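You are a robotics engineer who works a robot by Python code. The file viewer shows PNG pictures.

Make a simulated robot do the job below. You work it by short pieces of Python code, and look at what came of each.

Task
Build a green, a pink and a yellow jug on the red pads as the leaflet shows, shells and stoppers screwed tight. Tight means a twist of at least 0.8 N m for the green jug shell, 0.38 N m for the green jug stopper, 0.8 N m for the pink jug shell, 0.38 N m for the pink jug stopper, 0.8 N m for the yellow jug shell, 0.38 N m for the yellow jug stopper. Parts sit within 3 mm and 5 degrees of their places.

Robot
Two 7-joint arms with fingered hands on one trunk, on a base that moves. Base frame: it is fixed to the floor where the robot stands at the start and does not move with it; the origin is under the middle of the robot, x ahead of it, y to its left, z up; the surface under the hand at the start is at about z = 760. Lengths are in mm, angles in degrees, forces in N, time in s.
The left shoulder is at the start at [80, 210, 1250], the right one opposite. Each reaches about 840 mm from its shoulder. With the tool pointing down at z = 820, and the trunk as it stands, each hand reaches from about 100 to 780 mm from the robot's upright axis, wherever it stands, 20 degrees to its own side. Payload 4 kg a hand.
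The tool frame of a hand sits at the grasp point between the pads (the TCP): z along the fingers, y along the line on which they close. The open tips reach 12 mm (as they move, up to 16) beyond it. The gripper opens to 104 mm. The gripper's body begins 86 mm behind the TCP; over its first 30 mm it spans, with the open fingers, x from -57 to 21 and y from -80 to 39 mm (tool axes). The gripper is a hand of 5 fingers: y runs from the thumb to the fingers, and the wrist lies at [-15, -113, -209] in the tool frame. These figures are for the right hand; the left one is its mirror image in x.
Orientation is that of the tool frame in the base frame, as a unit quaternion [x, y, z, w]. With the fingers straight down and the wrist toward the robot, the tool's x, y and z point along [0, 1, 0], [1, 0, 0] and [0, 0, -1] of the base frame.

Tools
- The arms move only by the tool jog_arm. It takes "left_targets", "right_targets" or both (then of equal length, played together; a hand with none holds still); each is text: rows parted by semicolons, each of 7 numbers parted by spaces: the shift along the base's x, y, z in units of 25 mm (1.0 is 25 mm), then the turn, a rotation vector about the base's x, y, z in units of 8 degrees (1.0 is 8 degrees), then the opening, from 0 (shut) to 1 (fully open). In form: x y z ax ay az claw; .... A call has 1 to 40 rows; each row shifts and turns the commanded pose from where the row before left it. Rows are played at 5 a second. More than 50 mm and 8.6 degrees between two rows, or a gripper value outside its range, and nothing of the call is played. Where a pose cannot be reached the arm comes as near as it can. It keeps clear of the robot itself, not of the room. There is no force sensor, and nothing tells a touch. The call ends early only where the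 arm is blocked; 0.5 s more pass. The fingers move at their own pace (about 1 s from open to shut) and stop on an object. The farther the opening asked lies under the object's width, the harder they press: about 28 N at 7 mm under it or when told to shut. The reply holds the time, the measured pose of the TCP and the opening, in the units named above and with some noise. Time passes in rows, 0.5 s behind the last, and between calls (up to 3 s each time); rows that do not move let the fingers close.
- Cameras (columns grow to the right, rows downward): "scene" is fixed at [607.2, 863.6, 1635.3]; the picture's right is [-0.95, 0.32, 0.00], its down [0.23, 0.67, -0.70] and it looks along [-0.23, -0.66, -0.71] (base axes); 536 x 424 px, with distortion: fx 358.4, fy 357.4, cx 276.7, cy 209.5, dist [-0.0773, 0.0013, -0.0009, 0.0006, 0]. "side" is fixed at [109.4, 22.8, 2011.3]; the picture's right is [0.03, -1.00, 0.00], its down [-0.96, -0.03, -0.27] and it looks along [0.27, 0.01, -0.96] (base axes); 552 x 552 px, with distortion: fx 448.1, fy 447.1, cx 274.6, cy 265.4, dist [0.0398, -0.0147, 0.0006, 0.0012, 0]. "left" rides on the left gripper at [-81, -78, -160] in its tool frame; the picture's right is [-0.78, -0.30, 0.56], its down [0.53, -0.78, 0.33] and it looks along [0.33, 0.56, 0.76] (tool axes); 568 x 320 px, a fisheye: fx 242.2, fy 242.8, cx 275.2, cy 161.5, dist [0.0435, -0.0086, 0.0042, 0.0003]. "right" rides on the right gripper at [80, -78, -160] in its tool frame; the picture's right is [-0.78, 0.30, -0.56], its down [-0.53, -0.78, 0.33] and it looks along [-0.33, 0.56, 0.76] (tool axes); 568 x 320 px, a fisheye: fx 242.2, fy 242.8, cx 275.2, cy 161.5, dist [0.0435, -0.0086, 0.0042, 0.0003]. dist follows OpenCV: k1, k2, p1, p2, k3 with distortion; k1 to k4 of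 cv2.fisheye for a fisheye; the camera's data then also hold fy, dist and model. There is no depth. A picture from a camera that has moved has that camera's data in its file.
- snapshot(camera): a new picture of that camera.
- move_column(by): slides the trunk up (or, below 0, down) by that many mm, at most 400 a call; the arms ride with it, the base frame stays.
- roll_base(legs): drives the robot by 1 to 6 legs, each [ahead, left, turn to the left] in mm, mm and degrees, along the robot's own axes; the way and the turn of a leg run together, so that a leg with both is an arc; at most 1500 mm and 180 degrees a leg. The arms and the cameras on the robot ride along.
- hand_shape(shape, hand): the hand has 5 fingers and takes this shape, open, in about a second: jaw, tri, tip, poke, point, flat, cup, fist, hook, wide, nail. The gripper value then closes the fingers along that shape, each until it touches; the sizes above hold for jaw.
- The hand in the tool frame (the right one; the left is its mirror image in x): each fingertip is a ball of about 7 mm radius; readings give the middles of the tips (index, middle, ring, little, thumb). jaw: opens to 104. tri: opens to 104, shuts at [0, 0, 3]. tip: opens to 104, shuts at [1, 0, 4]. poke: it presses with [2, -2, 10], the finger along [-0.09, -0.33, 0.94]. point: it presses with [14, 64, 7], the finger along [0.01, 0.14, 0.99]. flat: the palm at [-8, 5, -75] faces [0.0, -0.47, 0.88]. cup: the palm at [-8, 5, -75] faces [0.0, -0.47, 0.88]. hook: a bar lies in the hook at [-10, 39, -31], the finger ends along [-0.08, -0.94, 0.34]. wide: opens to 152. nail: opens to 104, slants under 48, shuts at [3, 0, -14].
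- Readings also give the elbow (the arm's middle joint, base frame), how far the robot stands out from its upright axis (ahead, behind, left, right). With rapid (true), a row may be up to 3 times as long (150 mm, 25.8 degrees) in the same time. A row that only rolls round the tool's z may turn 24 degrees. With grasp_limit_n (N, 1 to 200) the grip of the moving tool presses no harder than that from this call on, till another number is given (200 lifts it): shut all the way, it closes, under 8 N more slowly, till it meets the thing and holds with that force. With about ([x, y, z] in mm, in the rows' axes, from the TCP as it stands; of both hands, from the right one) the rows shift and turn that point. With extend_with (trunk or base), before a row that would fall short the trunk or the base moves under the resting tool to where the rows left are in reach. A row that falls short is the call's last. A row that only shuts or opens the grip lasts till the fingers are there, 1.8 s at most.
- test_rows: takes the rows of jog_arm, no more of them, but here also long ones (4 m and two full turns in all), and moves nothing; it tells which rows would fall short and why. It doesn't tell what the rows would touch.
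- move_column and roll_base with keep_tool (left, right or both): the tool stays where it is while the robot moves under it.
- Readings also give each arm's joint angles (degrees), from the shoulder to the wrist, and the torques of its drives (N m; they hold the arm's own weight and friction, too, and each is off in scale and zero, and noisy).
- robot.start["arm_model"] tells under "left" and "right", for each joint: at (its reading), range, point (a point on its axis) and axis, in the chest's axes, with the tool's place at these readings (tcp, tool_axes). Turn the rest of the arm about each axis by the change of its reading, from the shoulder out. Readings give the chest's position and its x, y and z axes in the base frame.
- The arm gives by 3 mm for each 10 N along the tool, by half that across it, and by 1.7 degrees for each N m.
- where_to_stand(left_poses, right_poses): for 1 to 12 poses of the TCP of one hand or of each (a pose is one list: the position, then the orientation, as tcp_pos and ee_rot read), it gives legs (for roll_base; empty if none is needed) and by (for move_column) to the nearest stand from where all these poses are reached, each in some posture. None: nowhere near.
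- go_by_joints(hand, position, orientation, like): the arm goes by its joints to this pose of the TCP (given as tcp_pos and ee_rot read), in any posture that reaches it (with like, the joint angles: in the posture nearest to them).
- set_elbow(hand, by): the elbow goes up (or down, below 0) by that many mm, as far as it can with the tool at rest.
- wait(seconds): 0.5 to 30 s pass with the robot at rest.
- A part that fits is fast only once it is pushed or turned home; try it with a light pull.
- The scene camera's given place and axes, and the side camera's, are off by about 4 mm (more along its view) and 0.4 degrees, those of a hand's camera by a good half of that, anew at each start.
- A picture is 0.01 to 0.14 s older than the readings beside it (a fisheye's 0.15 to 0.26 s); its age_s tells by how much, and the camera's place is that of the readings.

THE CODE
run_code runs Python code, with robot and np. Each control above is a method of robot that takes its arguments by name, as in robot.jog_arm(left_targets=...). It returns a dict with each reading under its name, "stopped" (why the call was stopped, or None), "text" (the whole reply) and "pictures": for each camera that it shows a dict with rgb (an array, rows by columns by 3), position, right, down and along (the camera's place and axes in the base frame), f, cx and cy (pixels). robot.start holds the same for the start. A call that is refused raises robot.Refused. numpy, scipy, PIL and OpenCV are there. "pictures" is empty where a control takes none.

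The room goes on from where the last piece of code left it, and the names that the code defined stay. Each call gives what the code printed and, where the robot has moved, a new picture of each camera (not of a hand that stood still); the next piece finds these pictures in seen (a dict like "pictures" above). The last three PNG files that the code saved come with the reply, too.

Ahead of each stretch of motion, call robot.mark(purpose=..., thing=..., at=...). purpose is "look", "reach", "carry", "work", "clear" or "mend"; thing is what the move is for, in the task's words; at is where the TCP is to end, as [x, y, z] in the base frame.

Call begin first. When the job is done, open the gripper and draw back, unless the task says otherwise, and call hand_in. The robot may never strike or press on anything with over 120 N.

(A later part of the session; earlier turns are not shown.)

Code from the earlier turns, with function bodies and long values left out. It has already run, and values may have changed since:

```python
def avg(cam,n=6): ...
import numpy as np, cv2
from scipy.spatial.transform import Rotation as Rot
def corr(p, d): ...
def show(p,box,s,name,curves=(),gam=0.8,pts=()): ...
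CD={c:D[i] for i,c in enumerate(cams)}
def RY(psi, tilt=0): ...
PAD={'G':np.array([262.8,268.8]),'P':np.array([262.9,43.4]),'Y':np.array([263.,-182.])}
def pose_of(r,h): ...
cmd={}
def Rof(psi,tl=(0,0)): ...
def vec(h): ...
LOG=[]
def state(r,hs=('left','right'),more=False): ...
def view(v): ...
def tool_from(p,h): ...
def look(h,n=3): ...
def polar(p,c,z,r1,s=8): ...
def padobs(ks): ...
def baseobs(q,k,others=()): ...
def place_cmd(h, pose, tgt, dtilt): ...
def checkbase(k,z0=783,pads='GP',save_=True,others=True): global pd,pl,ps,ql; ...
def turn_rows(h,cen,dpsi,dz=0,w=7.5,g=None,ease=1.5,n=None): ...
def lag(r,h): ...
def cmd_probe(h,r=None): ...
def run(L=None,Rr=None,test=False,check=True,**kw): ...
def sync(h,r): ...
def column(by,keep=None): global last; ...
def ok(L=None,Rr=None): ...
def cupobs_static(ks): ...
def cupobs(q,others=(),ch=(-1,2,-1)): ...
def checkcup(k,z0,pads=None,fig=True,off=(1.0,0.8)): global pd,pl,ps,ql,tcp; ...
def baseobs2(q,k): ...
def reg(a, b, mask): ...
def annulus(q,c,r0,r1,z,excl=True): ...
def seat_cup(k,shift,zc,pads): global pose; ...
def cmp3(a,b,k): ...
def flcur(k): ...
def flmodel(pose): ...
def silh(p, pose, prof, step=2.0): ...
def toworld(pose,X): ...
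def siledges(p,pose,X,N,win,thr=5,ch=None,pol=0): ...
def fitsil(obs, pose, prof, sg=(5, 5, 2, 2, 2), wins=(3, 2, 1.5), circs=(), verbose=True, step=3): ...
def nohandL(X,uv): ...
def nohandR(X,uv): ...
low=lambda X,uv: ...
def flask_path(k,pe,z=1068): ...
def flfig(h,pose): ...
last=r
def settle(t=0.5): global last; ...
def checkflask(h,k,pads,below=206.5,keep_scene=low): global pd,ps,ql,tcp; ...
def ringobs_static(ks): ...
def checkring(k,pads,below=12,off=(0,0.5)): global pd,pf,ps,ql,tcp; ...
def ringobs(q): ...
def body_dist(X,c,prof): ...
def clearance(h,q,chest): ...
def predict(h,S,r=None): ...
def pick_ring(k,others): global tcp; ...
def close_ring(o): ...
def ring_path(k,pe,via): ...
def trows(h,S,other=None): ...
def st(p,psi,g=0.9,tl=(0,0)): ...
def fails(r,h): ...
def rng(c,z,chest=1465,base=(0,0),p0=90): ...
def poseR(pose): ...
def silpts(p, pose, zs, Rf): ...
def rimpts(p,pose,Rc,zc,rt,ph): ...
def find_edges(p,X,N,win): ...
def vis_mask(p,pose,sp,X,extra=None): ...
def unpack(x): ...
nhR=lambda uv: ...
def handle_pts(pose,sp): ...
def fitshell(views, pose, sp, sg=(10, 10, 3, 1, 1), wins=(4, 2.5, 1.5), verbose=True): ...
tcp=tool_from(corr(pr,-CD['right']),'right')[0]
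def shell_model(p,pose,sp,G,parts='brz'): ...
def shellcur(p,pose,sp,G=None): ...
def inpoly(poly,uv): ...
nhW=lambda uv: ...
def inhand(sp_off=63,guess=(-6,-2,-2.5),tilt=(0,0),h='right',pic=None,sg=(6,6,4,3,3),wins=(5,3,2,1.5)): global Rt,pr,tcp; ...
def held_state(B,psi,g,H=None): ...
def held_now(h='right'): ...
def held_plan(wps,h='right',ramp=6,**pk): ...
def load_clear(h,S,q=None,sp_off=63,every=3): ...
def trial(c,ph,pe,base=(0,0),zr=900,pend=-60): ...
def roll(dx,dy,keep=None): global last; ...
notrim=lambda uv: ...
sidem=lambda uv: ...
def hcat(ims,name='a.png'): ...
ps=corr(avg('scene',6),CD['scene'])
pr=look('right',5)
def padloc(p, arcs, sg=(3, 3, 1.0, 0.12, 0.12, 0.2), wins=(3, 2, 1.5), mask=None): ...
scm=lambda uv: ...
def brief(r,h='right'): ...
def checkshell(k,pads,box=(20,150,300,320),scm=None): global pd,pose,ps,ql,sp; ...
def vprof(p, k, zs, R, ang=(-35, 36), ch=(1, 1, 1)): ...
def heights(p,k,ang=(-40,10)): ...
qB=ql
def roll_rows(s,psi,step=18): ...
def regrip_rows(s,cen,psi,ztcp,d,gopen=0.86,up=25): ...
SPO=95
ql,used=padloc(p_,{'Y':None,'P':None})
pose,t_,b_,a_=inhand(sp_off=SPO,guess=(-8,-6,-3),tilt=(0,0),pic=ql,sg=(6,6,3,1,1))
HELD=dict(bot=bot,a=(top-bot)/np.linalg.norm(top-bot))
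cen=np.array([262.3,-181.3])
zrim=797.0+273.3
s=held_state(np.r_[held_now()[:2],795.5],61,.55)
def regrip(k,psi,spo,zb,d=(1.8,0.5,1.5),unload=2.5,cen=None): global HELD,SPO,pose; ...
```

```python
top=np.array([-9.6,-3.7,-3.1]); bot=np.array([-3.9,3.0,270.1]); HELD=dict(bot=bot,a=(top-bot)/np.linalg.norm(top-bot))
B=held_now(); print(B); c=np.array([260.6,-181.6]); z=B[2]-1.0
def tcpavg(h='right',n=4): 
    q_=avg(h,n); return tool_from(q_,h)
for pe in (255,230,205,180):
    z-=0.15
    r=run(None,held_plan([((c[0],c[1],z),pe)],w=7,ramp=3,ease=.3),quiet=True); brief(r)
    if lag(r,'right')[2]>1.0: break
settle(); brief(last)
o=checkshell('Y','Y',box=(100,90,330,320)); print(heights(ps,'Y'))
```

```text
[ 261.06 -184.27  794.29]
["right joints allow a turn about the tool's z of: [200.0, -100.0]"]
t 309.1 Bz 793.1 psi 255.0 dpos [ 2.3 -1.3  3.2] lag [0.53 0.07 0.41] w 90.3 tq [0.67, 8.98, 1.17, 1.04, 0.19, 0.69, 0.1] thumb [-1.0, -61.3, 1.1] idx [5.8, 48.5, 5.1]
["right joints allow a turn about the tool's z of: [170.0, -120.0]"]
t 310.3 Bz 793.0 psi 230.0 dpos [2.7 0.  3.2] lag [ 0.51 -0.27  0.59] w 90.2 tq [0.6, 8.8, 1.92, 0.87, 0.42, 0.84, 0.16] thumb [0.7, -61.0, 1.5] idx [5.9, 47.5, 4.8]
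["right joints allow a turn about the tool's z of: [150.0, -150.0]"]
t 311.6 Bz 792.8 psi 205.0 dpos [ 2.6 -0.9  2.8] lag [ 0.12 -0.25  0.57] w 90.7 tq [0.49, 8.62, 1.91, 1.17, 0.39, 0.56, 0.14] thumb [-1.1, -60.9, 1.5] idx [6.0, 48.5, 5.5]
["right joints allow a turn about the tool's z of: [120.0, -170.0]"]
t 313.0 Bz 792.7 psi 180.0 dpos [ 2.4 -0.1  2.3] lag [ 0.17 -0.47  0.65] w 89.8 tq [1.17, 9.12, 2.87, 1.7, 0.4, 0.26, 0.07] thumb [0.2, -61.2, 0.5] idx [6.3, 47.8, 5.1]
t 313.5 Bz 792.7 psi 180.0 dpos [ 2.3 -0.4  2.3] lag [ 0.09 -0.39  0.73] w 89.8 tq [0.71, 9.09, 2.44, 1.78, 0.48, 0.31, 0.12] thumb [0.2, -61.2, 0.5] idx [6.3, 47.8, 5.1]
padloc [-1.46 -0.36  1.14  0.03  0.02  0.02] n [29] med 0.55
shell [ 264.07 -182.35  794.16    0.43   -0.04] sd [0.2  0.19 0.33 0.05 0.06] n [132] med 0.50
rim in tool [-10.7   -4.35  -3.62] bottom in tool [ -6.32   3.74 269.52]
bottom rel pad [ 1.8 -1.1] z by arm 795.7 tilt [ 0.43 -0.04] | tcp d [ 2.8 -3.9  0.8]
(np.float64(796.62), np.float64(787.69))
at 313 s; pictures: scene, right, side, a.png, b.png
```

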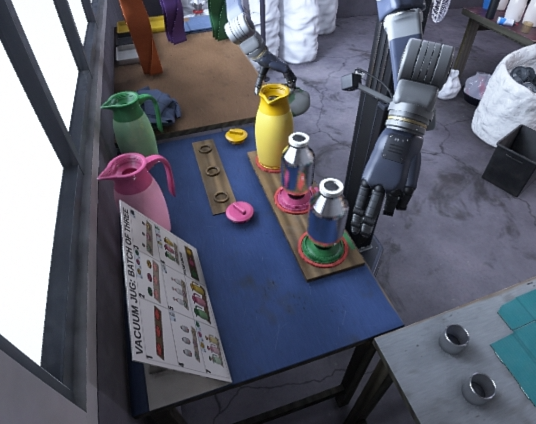

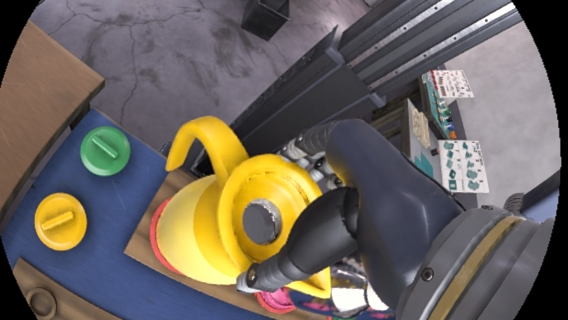

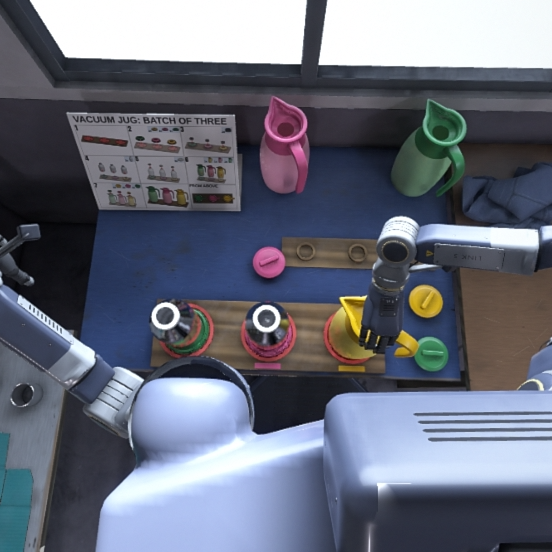

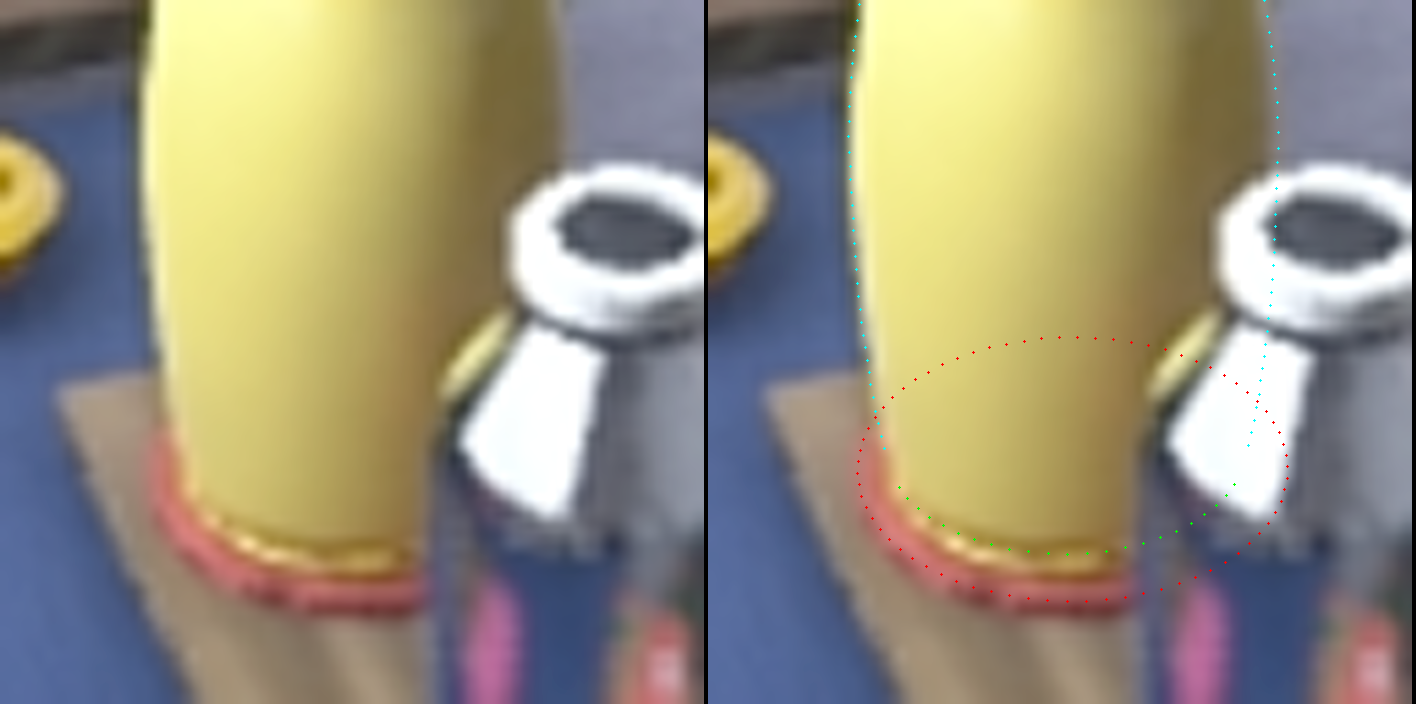

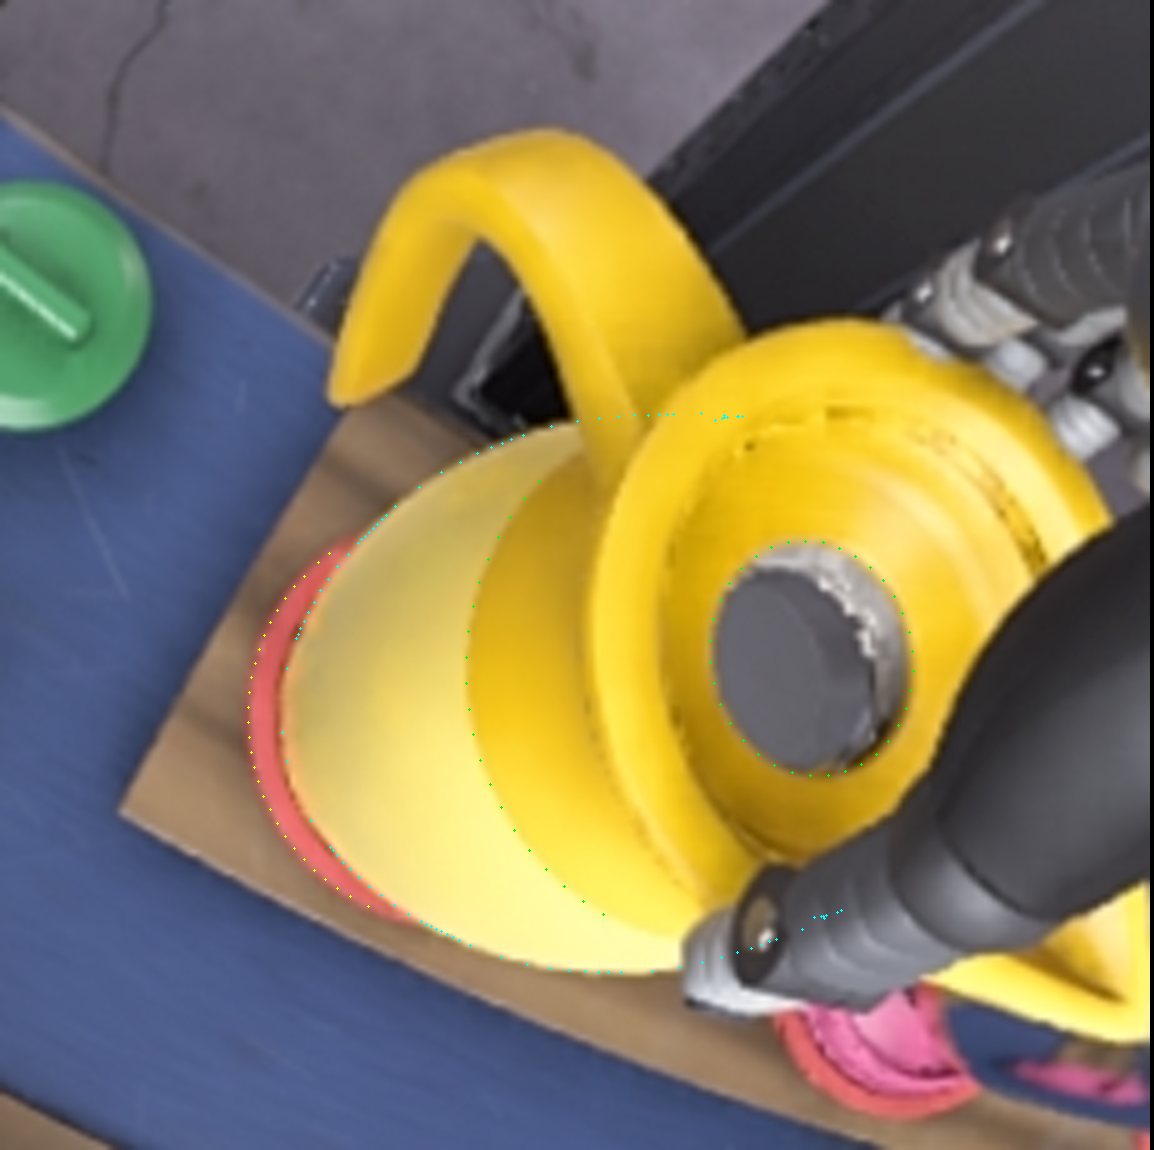

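```python
c=np.array([260.0,-180.6])
for pe in (155,130,105,82,60):
    z-=0.25
    r=run(None,held_plan([((c[0],c[1],z),pe)],w=7,ramp=3,ease=.3),quiet=True); brief(r)
    if lag(r,'right')[2]>1.2: break
settle(); brief(last)
o=checkshell('Y','Y',box=(100,90,330,320)); print(heights(ps,'Y'))
```

```text
["right joints allow a turn about the tool's z of: [90.0, -200.0]"]
t 314.7 Bz 792.4 psi 155.0 dpos [ 1.3 -1.   1.7] lag [ 0.16 -0.53  0.41] w 89.7 tq [0.38, 7.65, 3.13, 2.13, 0.62, 0.08, 0.03] thumb [0.2, -61.2, 0.5] idx [6.3, 47.8, 5.1]
["right joints allow a turn about the tool's z of: [70.0, -230.0]"]
t 315.9 Bz 792.2 psi 130.0 dpos [ 0.6 -1.5  2.8] lag [-0.23 -0.08  0.49] w 89.9 tq [0.28, 7.05, 2.08, 2.04, 0.42, -0.3, 0.11] thumb [0.2, -61.2, 0.5] idx [6.3, 47.8, 5.1]
["right joints allow a turn about the tool's z of: [40.0, -250.0]"]
t 317.1 Bz 791.9 psi 105.0 dpos [ 1.8 -1.4  1.1] lag [-0.01 -0.12  0.52] w 89.8 tq [0.52, 6.6, 2.15, 2.4, 0.15, -0.38, 0.13] thumb [0.2, -61.2, 0.5] idx [6.3, 47.8, 5.1]
["right joints allow a turn about the tool's z of: [20.0, -280.0]"]
t 318.2 Bz 791.7 psi 82.0 dpos [ 2.5 -1.   1.8] lag [-0.13 -0.15  0.43] w 89.8 tq [-0.06, 5.54, 1.97, 3.04, 0.26, -0.28, 0.05] thumb [0.2, -61.2, 0.5] idx [6.3, 47.8, 5.1]
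["right joints allow a turn about the tool's z of: [0.0, -310.0]"]
t 319.5 Bz 791.4 psi 60.0 dpos [ 1.6 -0.4  2. ] lag [-0.11 -0.21  0.46] w 89.7 tq [0.1, 3.91, 0.6, 4.1, 0.5, -0.41, 0.13] thumb [-1.2, -60.9, 0.5] idx [4.9, 49.0, 4.7]
t 320.0 Bz 791.4 psi 60.0 dpos [ 2.  -0.2  2. ] lag [-0.08 -0.1   0.35] w 89.6 tq [0.08, 3.1, 0.98, 4.04, 0.3, -0.34, 0.12] thumb [0.1, -60.9, 0.8] idx [4.9, 49.0, 4.7]
padloc [-1.94  1.68  1.07  0.    0.01  0.01] n [31] med 0.65
shell [ 263.21 -182.09  793.05    0.41   -0.23] sd [0.2  0.23 0.41 0.06 0.06] n [124] med 0.60
rim in tool [-10.79  -4.46  -4.26] bottom in tool [ -4.19   5.12 268.79]
bottom rel pad [ 1.  -0.8] z by arm 795.5 tilt [ 0.41 -0.23] | tcp d [ 1.5 -2.3  0.3]
(np.float64(794.58), np.float64(787.63))
at 320 s; pictures: scene, right, side, a.png, b.png
```

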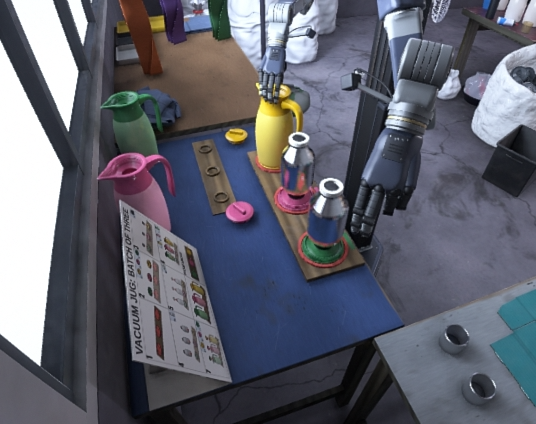

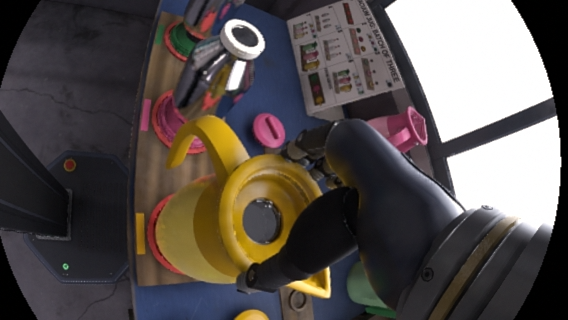

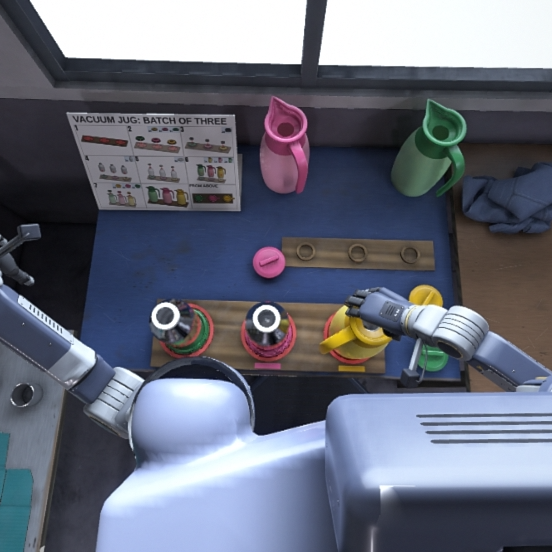

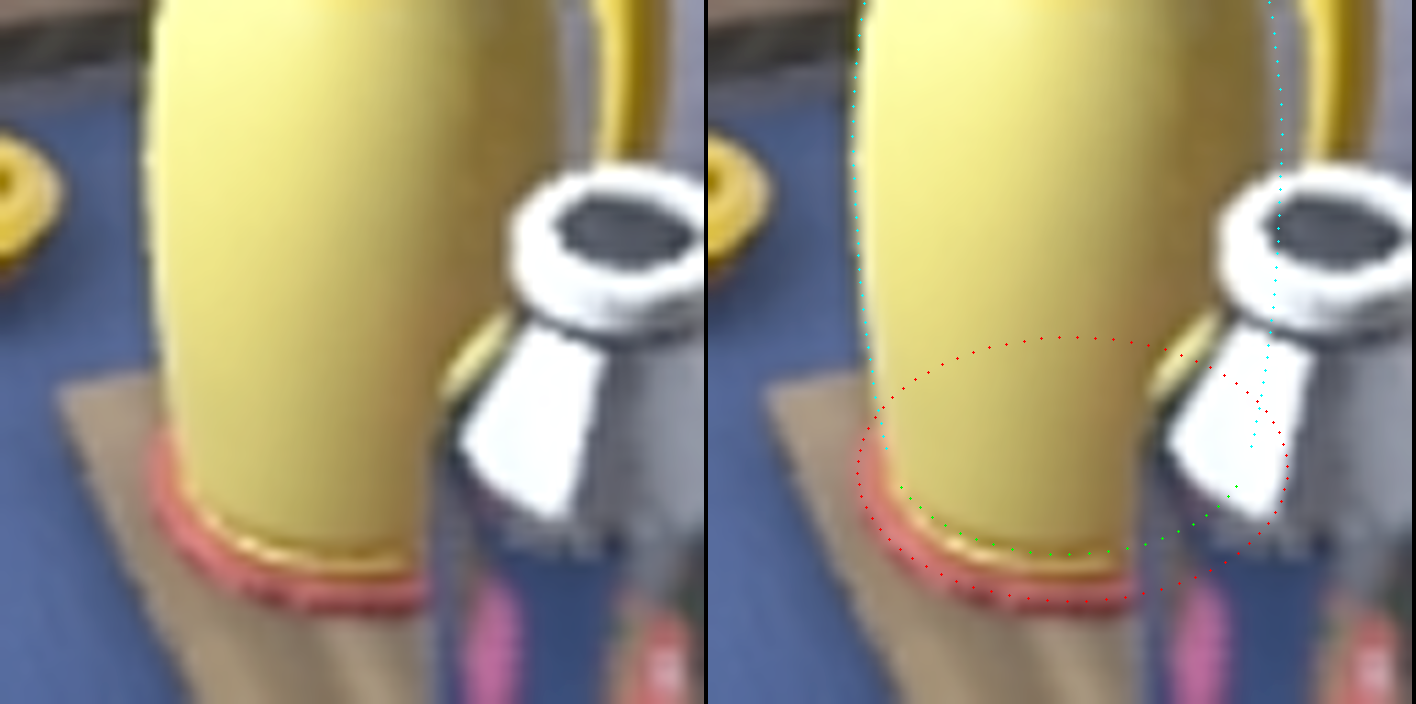

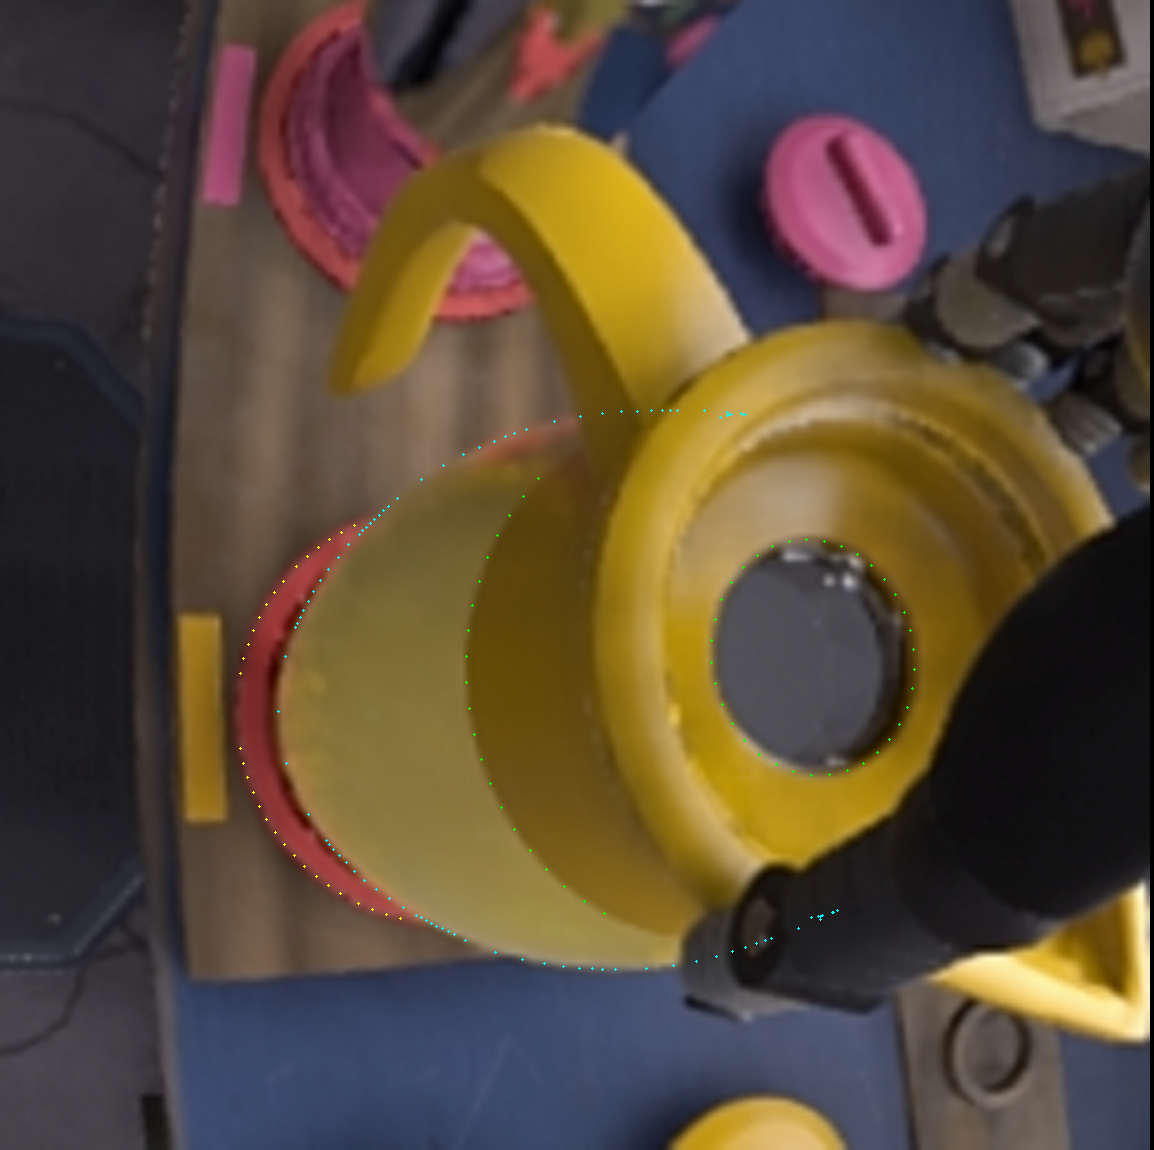

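```python
HPOLYO=np.array([(280,135),(330,115),(568,200),(568,320),(228,320),(232,285),(246,270),(280,250),(300,206),(330,186),(320,170),(300,160)])
nhO=lambda uv: ~inpoly(HPOLYO,uv)
def rim_fit(k,spo,zb,cen=None):
    global pr,tcp,Rt
    pr=look('right',5); tcp,Rt=tool_from(corr(pr,-CD['right']),'right')[:2]; sp=cmd['right']['psi']+spo
    p0=np.r_[PAD[k] if cen is None else cen,zb,0,0]
    p1,E=fitshell([(pr,'h',nhO,.4)],p0,sp,sg=(10,10,.1,.01,.01),wins=(9,5,3),verbose=False)
    pose,E=fitshell([(pr,'brnhc',nhO,.4)],p1,sp,sg=(10,10,.5,.4,.4),wins=(3,2,1.5))
    t_=Rt.T@(pose[:3]+273.3*poseR(pose)[:,2]-tcp); print('rim in tool',t_.round(1)); return pose,t_
def regrip(k,psi,spo,zb,d=(2.2,0,1.5),unload=1.5,cen=None,want=(-5.3,-1.0,-1.8)):
    global SPO,HELD,pose
    B=held_now(); s=held_state(B+[0,0,unload],cmd['right']['psi'],cmd['right']['g'])
    RG=regrip_rows(s,PAD[k] if cen is None else cen,psi,zb+273.3-2.0,np.array(d))
    r=run(None,np.r_[[s],RG],quiet=True); r=settle(); state(r,['right']); print('q',r['right_joint angles'])
    SPO=spo
    pose,t_=rim_fit(k,spo,zb,cen); e=t_-want
    if np.abs(e).max()>6: print('large offset',e); hcat([show(pr,(130,90,370,320),5,None,shellcur(pr,pose,psi+SPO),0.8)]); return
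    close_rim(e)
def close_rim(e):
    global HELD,pose
    psi=cmd['right']['psi']
    s=vec('right'); s[:3]+=RY(psi)@e; s[4]=0.76; s2=s.copy(); s2[4]=0.55
    r=run(None,np.array([s,s2]),quiet=True); r=settle()
    pose,t_,b_,a_=inhand(sp_off=SPO,guess=(-5.3,-1,-2),tilt=(0,0),sg=(6,6,1.5,1,1))
    HELD=dict(bot=b_,a=a_); brief(r); print('held',held_now(),'tcp-cmd',tcp-cmd['right']['p'])
    hcat([show(pr,(130,90,370,320),4,None,shellcur(pr,pose,psi+SPO),0.8)])
regrip('Y',363,293,795.0,cen=(262.8,-182.0))
```

```text
["right joints allow a turn about the tool's z of: [300.0, 0.0]"]
right t 327.3 pos [ 265.5 -177.9 1063.2] cmd [ 262.31 -176.4  1064.8 ] dpos [ 3.19 -1.5  -1.6 ] psi 363.0 drot [-0.25  0.07  0.24] w 124.8 elb [378.3, -325.4, 1426.6]
q [0.3, 80.2, -146.7, 127.8, -159.7, 88.9, -28.4]
shell [ 264.03 -181.6   794.96    0.31    0.04] sd [0.2  0.39 0.26 0.09 0.06] n [105] med 0.52
rim in tool [-5.5 -1.5 -4.1]
["right joints allow a turn about the tool's z of: [300.0, 0.0]"]
shell [ 262.59 -179.83  795.72    0.59   -0.13] sd [0.18 0.35 0.32 0.08 0.06] n [100] med 0.29
rim in tool [-7.41  0.33 -0.11] bottom in tool [ -5.08   5.21 273.14]
t 329.4 Bz 793.9 psi 363.0 dpos [0.  1.4 2.1] lag [-0.02  0.65  0.08] w 97.7 tq [1.02, 9.2, 0.53, 1.84, -0.17, 1.09, -0.19] thumb [1.5, -56.5, 4.6] idx [6.9, 54.5, 4.6]
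held [ 267.25 -181.48  793.93] tcp-cmd [-0.55  1.39  1.84]
at 329 s; pictures: scene, right, side, a.png
```

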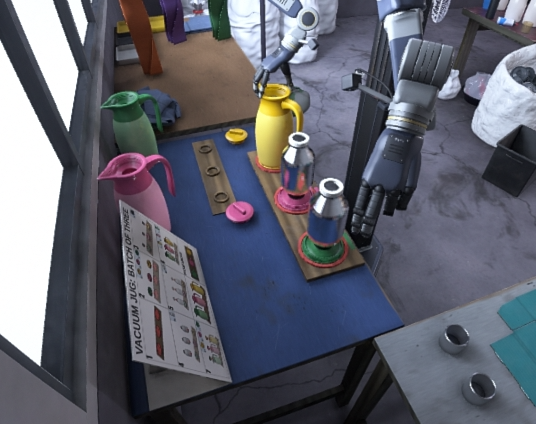

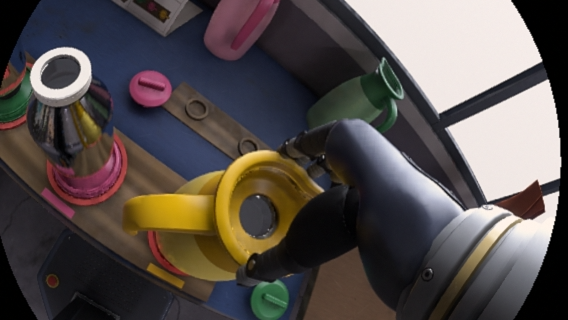

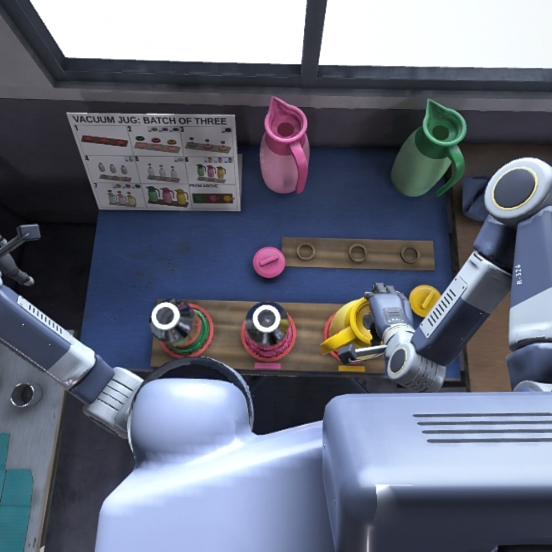

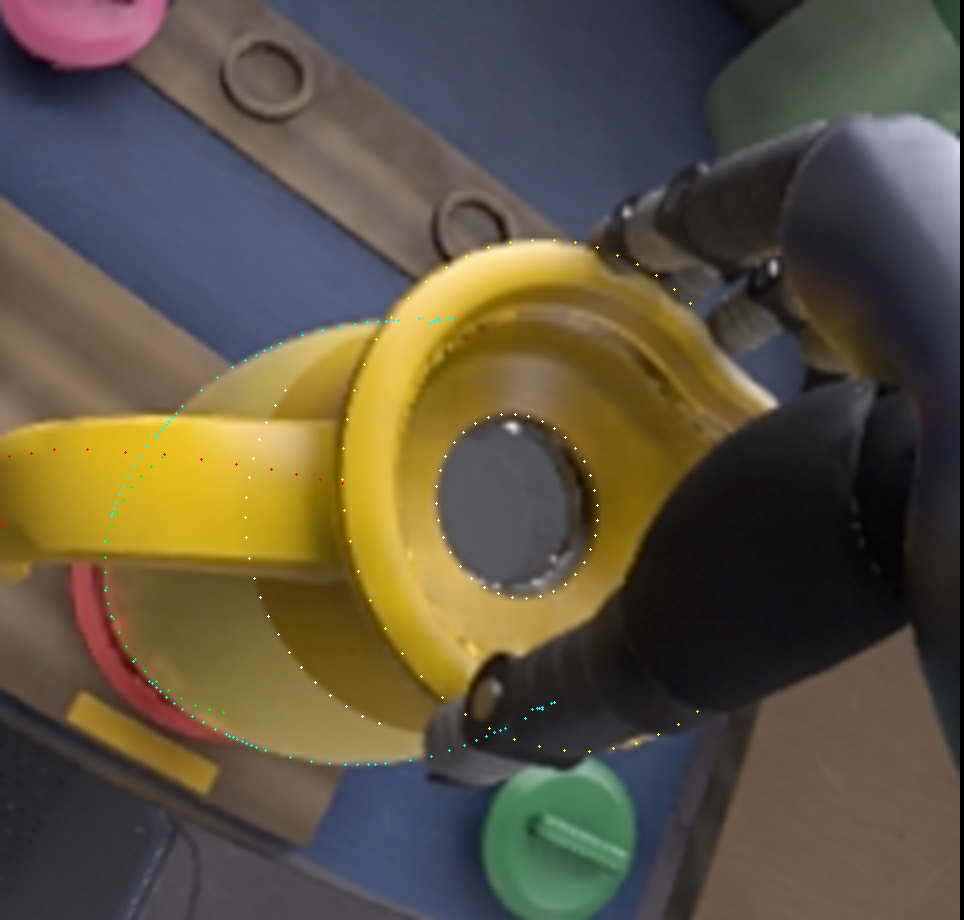

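```python
c=np.array([260.6,-181.3]); z=held_now()[2]-0.8
def screw(pes,thr=1.1,pitch=3.0,w=8):
    global z
    for pe in pes:
        z-=pitch*(cmd['right']['psi']-pe)/360
        r=run(None,held_plan([((c[0],c[1],z),pe)],w=w,ramp=3,ease=.2),quiet=True); brief(r)
        if lag(r,'right')[2]>thr: return True
    return False
import builtins
hit=screw(np.arange(333,60,-30))
settle(); brief(last)
o=checkshell('Y','Y',box=(100,90,330,320)); print(heights(ps,'Y'))
```

```text
["right joints allow a turn about the tool's z of: [280.0, -30.0]"]
t 330.7 Bz 792.9 psi 333.0 dpos [ 3.2 -0.3  2.8] lag [0.1  0.42 0.34] w 98.0 tq [0.12, 8.1, 1.28, 2.25, 0.12, 0.42, 0.1] thumb [0.4, -57.2, 2.4] idx [5.3, 54.0, 4.3]
["right joints allow a turn about the tool's z of: [250.0, -60.0]"]
t 331.9 Bz 792.6 psi 303.0 dpos [ 2.8 -0.9  1.9] lag [0.17 0.09 0.46] w 99.6 tq [0.57, 7.24, 1.85, 1.34, 0.36, -0.01, 0.06] thumb [1.5, -58.6, 1.9] idx [5.3, 54.0, 4.3]
["right joints allow a turn about the tool's z of: [220.0, -90.0]"]
t 333.1 Bz 792.4 psi 273.0 dpos [ 2.1 -1.1  2.3] lag [0.25 0.18 0.32] w 98.2 tq [0.81, 7.83, 1.85, 1.71, 0.42, 0.08, 0.03] thumb [-0.2, -58.4, 2.0] idx [5.5, 54.0, 5.6]
["right joints allow a turn about the tool's z of: [190.0, -110.0]"]
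t 334.2 Bz 792.1 psi 243.0 dpos [ 2.6 -0.1  2.7] lag [ 0.15 -0.05  0.51] w 97.9 tq [0.92, 8.55, 1.77, 1.23, 0.05, 0.04, 0.07] thumb [-1.1, -57.8, 2.8] idx [5.5, 54.0, 5.6]
["right joints allow a turn about the tool's z of: [160.0, -140.0]"]
t 335.4 Bz 791.9 psi 213.0 dpos [2.9 0.4 1.6] lag [-0.02 -0.06  0.54] w 98.0 tq [1.1, 9.19, 1.9, 1.49, 0.19, 0.34, 0.04] thumb [-1.1, -57.8, 2.8] idx [5.5, 54.0, 5.6]
["right joints allow a turn about the tool's z of: [130.0, -170.0]"]
t 336.6 Bz 791.6 psi 183.0 dpos [ 2.  -0.   2.5] lag [-0.03 -0.13  0.49] w 98.3 tq [1.03, 8.04, 2.23, 1.32, -0.27, -0.1, 0.03] thumb [0.3, -57.9, 2.1] idx [5.6, 53.6, 4.0]
["right joints allow a turn about the tool's z of: [90.0, -200.0]"]
t 337.8 Bz 791.4 psi 153.0 dpos [ 2.1 -0.1  2.8] lag [ 0.29 -0.18  0.5 ] w 98.2 tq [0.02, 7.83, 2.65, 1.25, -0.06, 0.09, 0.1] thumb [0.3, -57.9, 2.1] idx [6.0, 52.6, 4.9]
["right joints allow a turn about the tool's z of: [60.0, -230.0]"]
t 339.0 Bz 791.1 psi 123.0 dpos [2.9 1.  2. ] lag [ 0.47 -0.26  0.61] w 98.3 tq [0.37, 6.7, 1.21, 2.53, 0.04, 0.12, 0.12] thumb [0.3, -57.9, 2.1] idx [6.0, 52.6, 4.9]
["right joints allow a turn about the tool's z of: [30.0, -270.0]"]
t 340.2 Bz 790.9 psi 93.0 dpos [2.6 1.6 3.4] lag [ 0.32 -0.05  0.21] w 99.4 tq [0.48, 6.28, 1.0, 2.71, -0.01, 0.21, 0.13] thumb [0.3, -57.9, 2.1] idx [4.9, 52.7, 4.9]
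["right joints allow a turn about the tool's z of: [0.0, -300.0]"]
t 341.4 Bz 790.6 psi 63.0 dpos [3.3 0.7 0.7] lag [ 0.02 -0.23  0.51] w 99.4 tq [0.53, 4.74, 1.49, 4.25, -0.12, -0.27, 0.05] thumb [0.3, -57.9, 2.1] idx [4.9, 52.7, 4.9]
t 341.9 Bz 790.6 psi 63.0 dpos [3.5 0.6 0.7] lag [ 0.02 -0.23  0.51] w 99.4 tq [1.01, 4.31, 1.23, 4.19, -0.1, -0.35, 0.06] thumb [0.3, -57.9, 2.1] idx [4.9, 52.7, 4.9]
padloc [-0.54  1.15  0.22 -0.01  0.   -0.  ] n [18] med 0.37
shell [ 262.54 -182.87  790.02    0.17   -0.06] sd [0.41 0.3  0.32 0.08 0.09] n [95] med 0.51
rim in tool [-8.82 -1.49  0.04] bottom in tool [ -5.83   5.07 273.24]
bottom rel pad [ 0.3 -1.6] z by arm 790.8 tilt [ 0.17 -0.06] | tcp d [ 1.2 -0.2 -0.5]
(np.float64(790.0), np.float64(795.97))
at 342 s; pictures: scene, right, side, a.png, b.png
```

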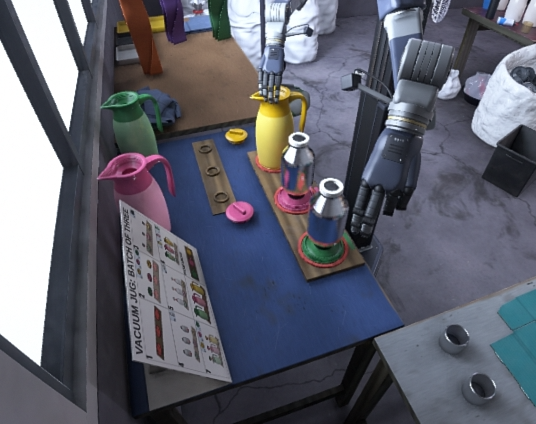

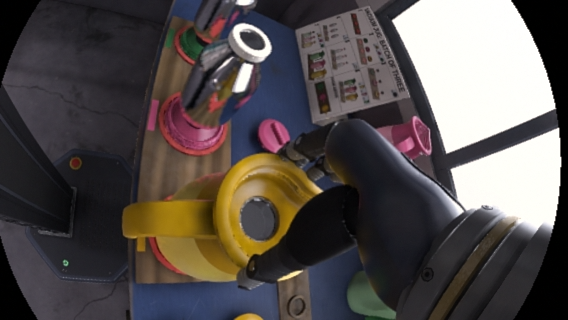

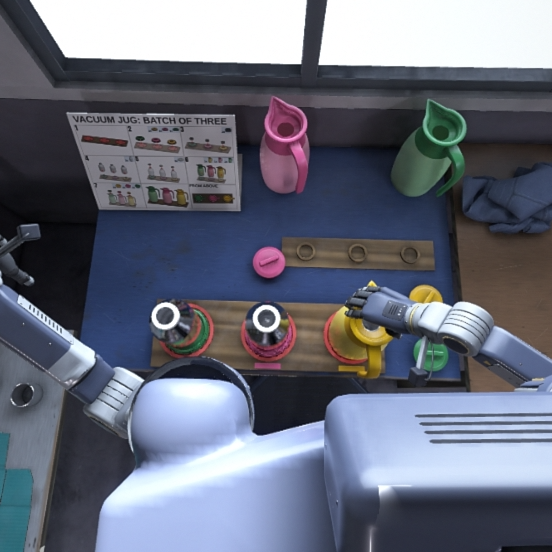

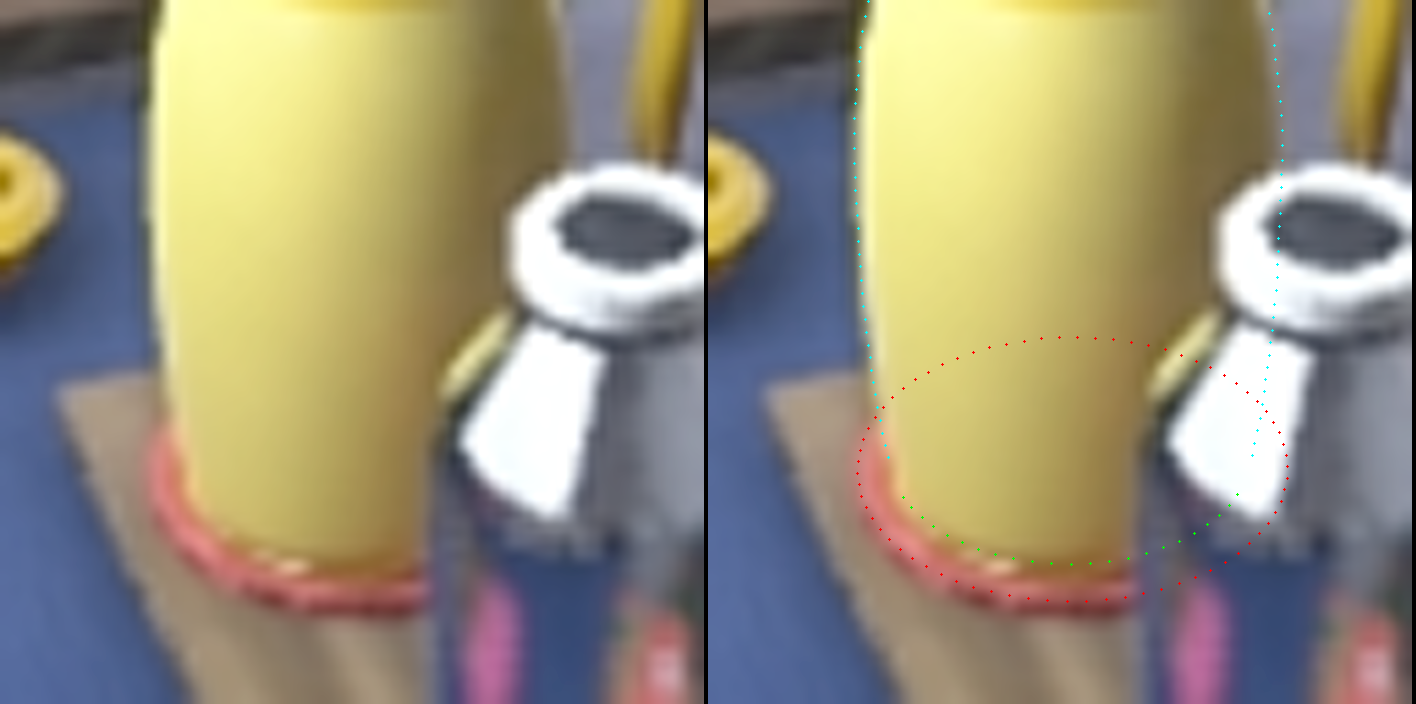

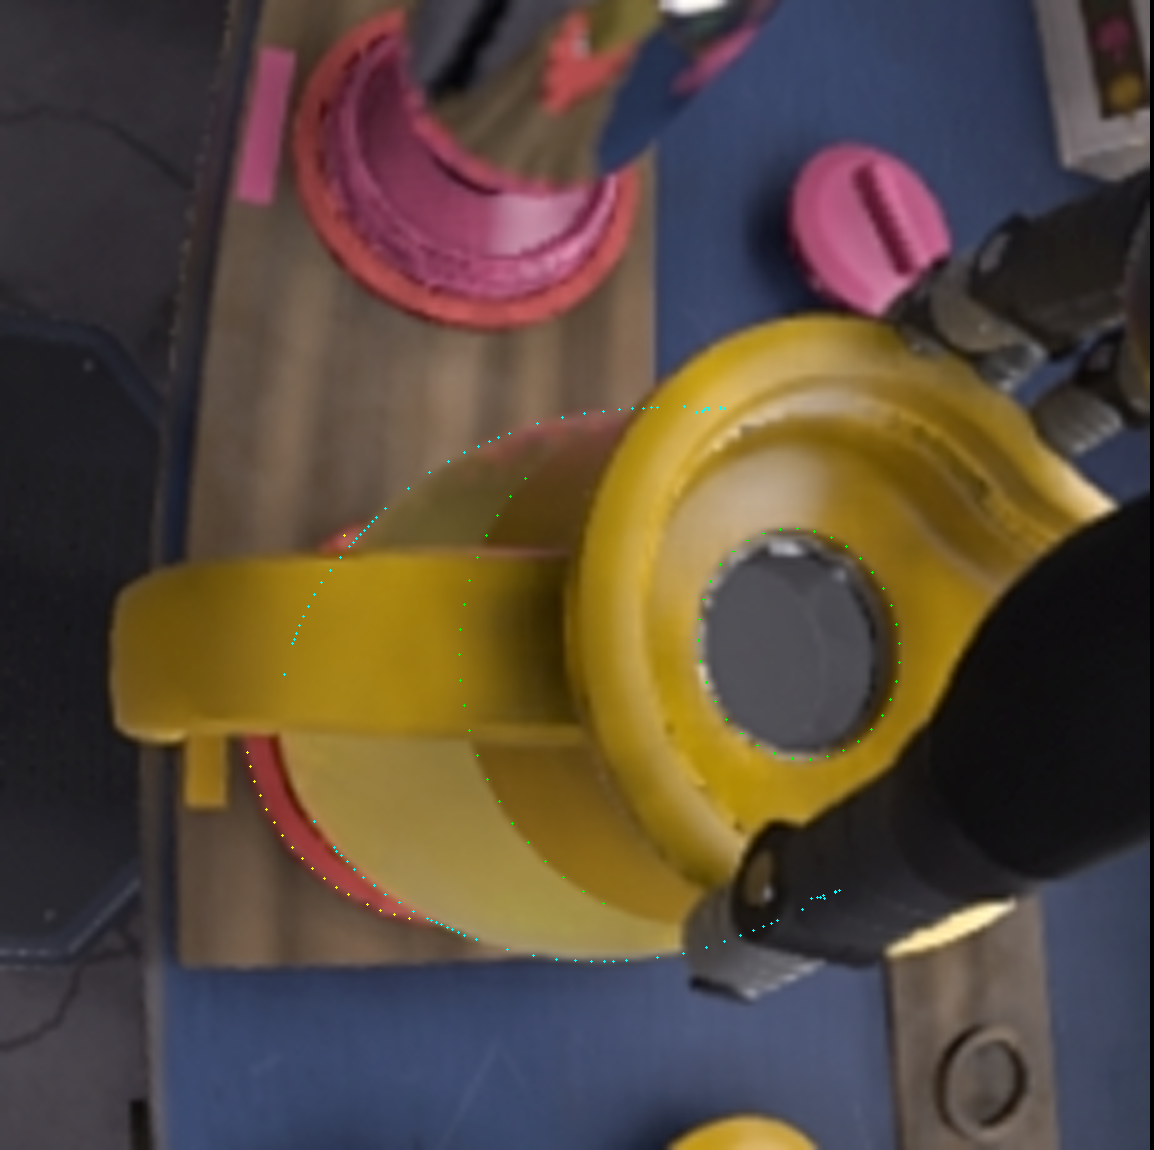

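```python
regrip('Y',285,71,790.5,cen=(262.5,-182.2),unload=0.5,want=(-5.3,-1.0,-2.5))
```

```text
["right joints allow a turn about the tool's z of: [230.0, -70.0]"]
right t 348.9 pos [ 268.2 -184.7 1060.5] cmd [ 266.13 -182.71 1060.3 ] dpos [ 2.07 -1.99  0.2 ] psi 285.0 drot [ 0.07  0.36 -0.05] w 124.6 elb [375.8, -297.2, 1410.3]
q [-5.6, 78.1, -125.2, 105.4, -103.8, 96.3, 14.1]
shell [ 262.25 -179.78  787.6     0.27   -0.1 ] sd [0.2  0.27 0.27 0.08 0.06] n [127] med 0.70
rim in tool [-6.1 -4.6 -1.5]
["right joints allow a turn about the tool's z of: [230.0, -70.0]"]
shell [ 261.13 -182.71  789.12    0.07   -0.07] sd [0.21 0.22 0.53 0.07 0.07] n [116] med 0.60
rim in tool [-5.34 -0.15 -1.12] bottom in tool [ -4.85   1.48 272.18]
t 351.0 Bz 787.2 psi 285.0 dpos [ 2.  -0.6  0.9] lag [0.34 0.04 0.17] w 96.7 tq [0.16, 8.66, 1.99, 2.08, 0.43, 0.3, -0.07] thumb [-0.6, -58.0, 1.9] idx [5.8, 55.6, 2.9]
held [ 260.12 -182.1   787.16] tcp-cmd [ 1.57 -2.39  1.96]
at 351 s; pictures: scene, right, side, a.png
```

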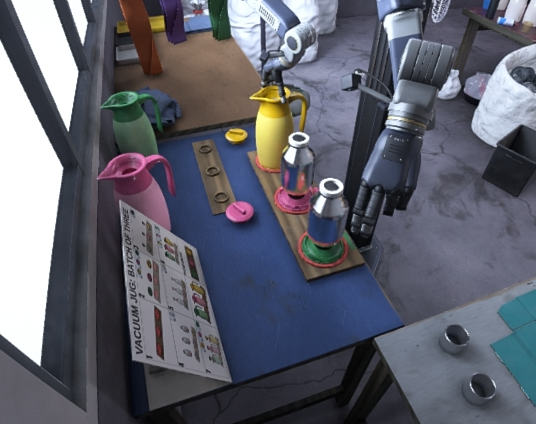

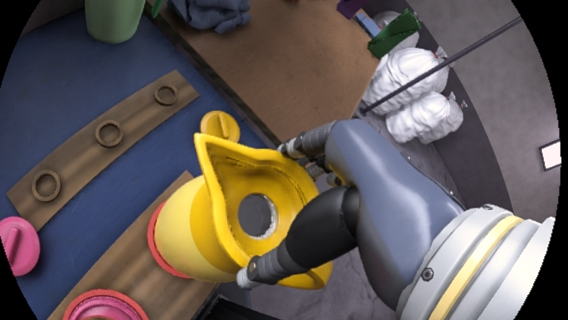

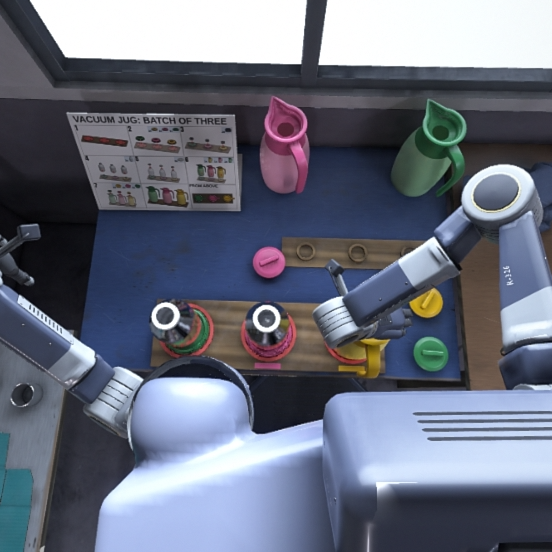

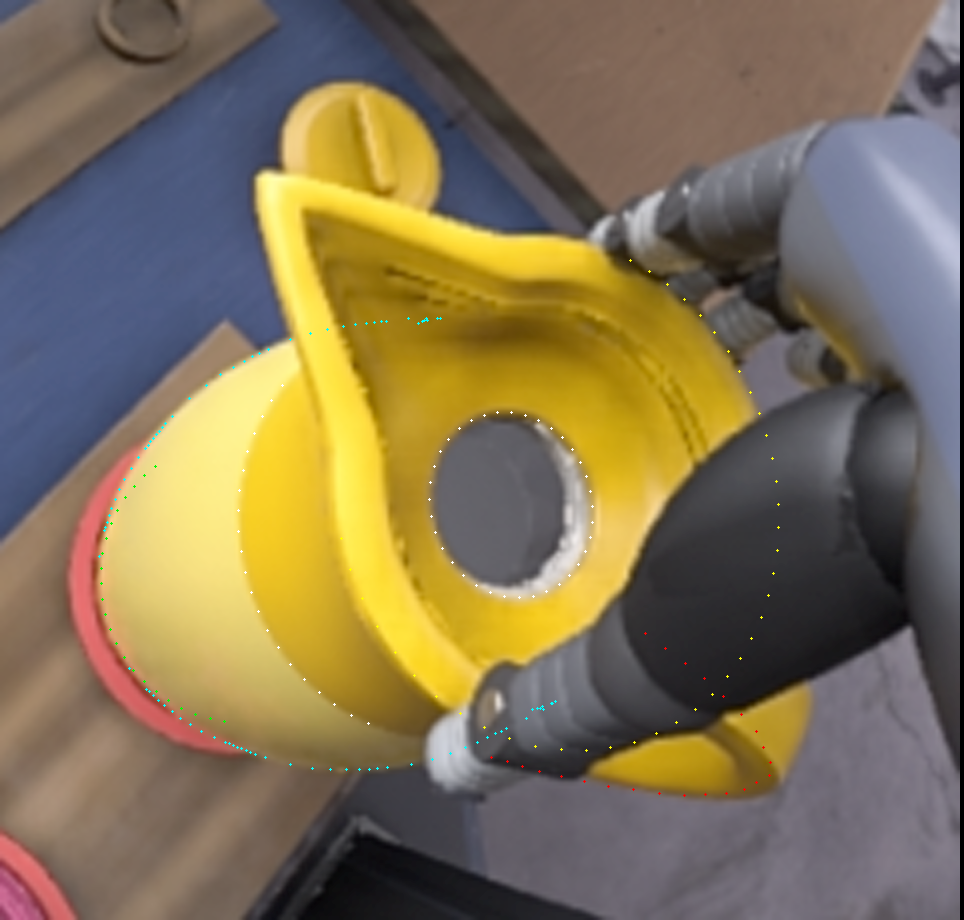

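```python
c=np.array([260.2,-181.0]); z=held_now()[2]-1.0
hit=screw(np.arange(263,60,-22.3),thr=1.0,pitch=4)
settle(); brief(last)
o=checkshell('Y','Y',box=(100,90,330,320)); print(heights(ps,'Y'))
```

```text
["right joints allow a turn about the tool's z of: [210.0, -90.0]"]
t 352.0 Bz 785.9 psi 263.0 dpos [ 2.2 -0.4  2.4] lag [0.46 0.12 1.27] w 100.5 tq [1.57, 8.36, 1.15, 0.93, 0.57, 0.15, 0.35] thumb [-3.1, -58.7, 2.3] idx [6.2, 54.4, 4.3]
t 352.5 Bz 785.9 psi 263.0 dpos [ 2.1 -0.4  2.4] lag [0.47 0.23 1.5 ] w 99.9 tq [1.81, 8.86, 1.18, 0.83, 0.59, 0.15, 0.47] thumb [-1.8, -58.9, 2.1] idx [6.2, 54.4, 4.3]
padloc [ 0.32 -0.74  1.67  0.04  0.04  0.02] n [32] med 0.34
shell [ 263.55 -181.03  785.57    0.18   -0.24] sd [0.21 0.22 0.36 0.07 0.07] n [119] med 0.62
rim in tool [-6.51 -0.45 -0.54] bottom in tool [ -4.02   2.67 272.74]
bottom rel pad [1.3 0.3] z by arm 786.3 tilt [ 0.18 -0.24] | tcp d [ 3.3 -1.2  0.2]
(np.float64(787.52), np.float64(793.9))
at 352 s; pictures: scene, right, side, a.png, b.png
```

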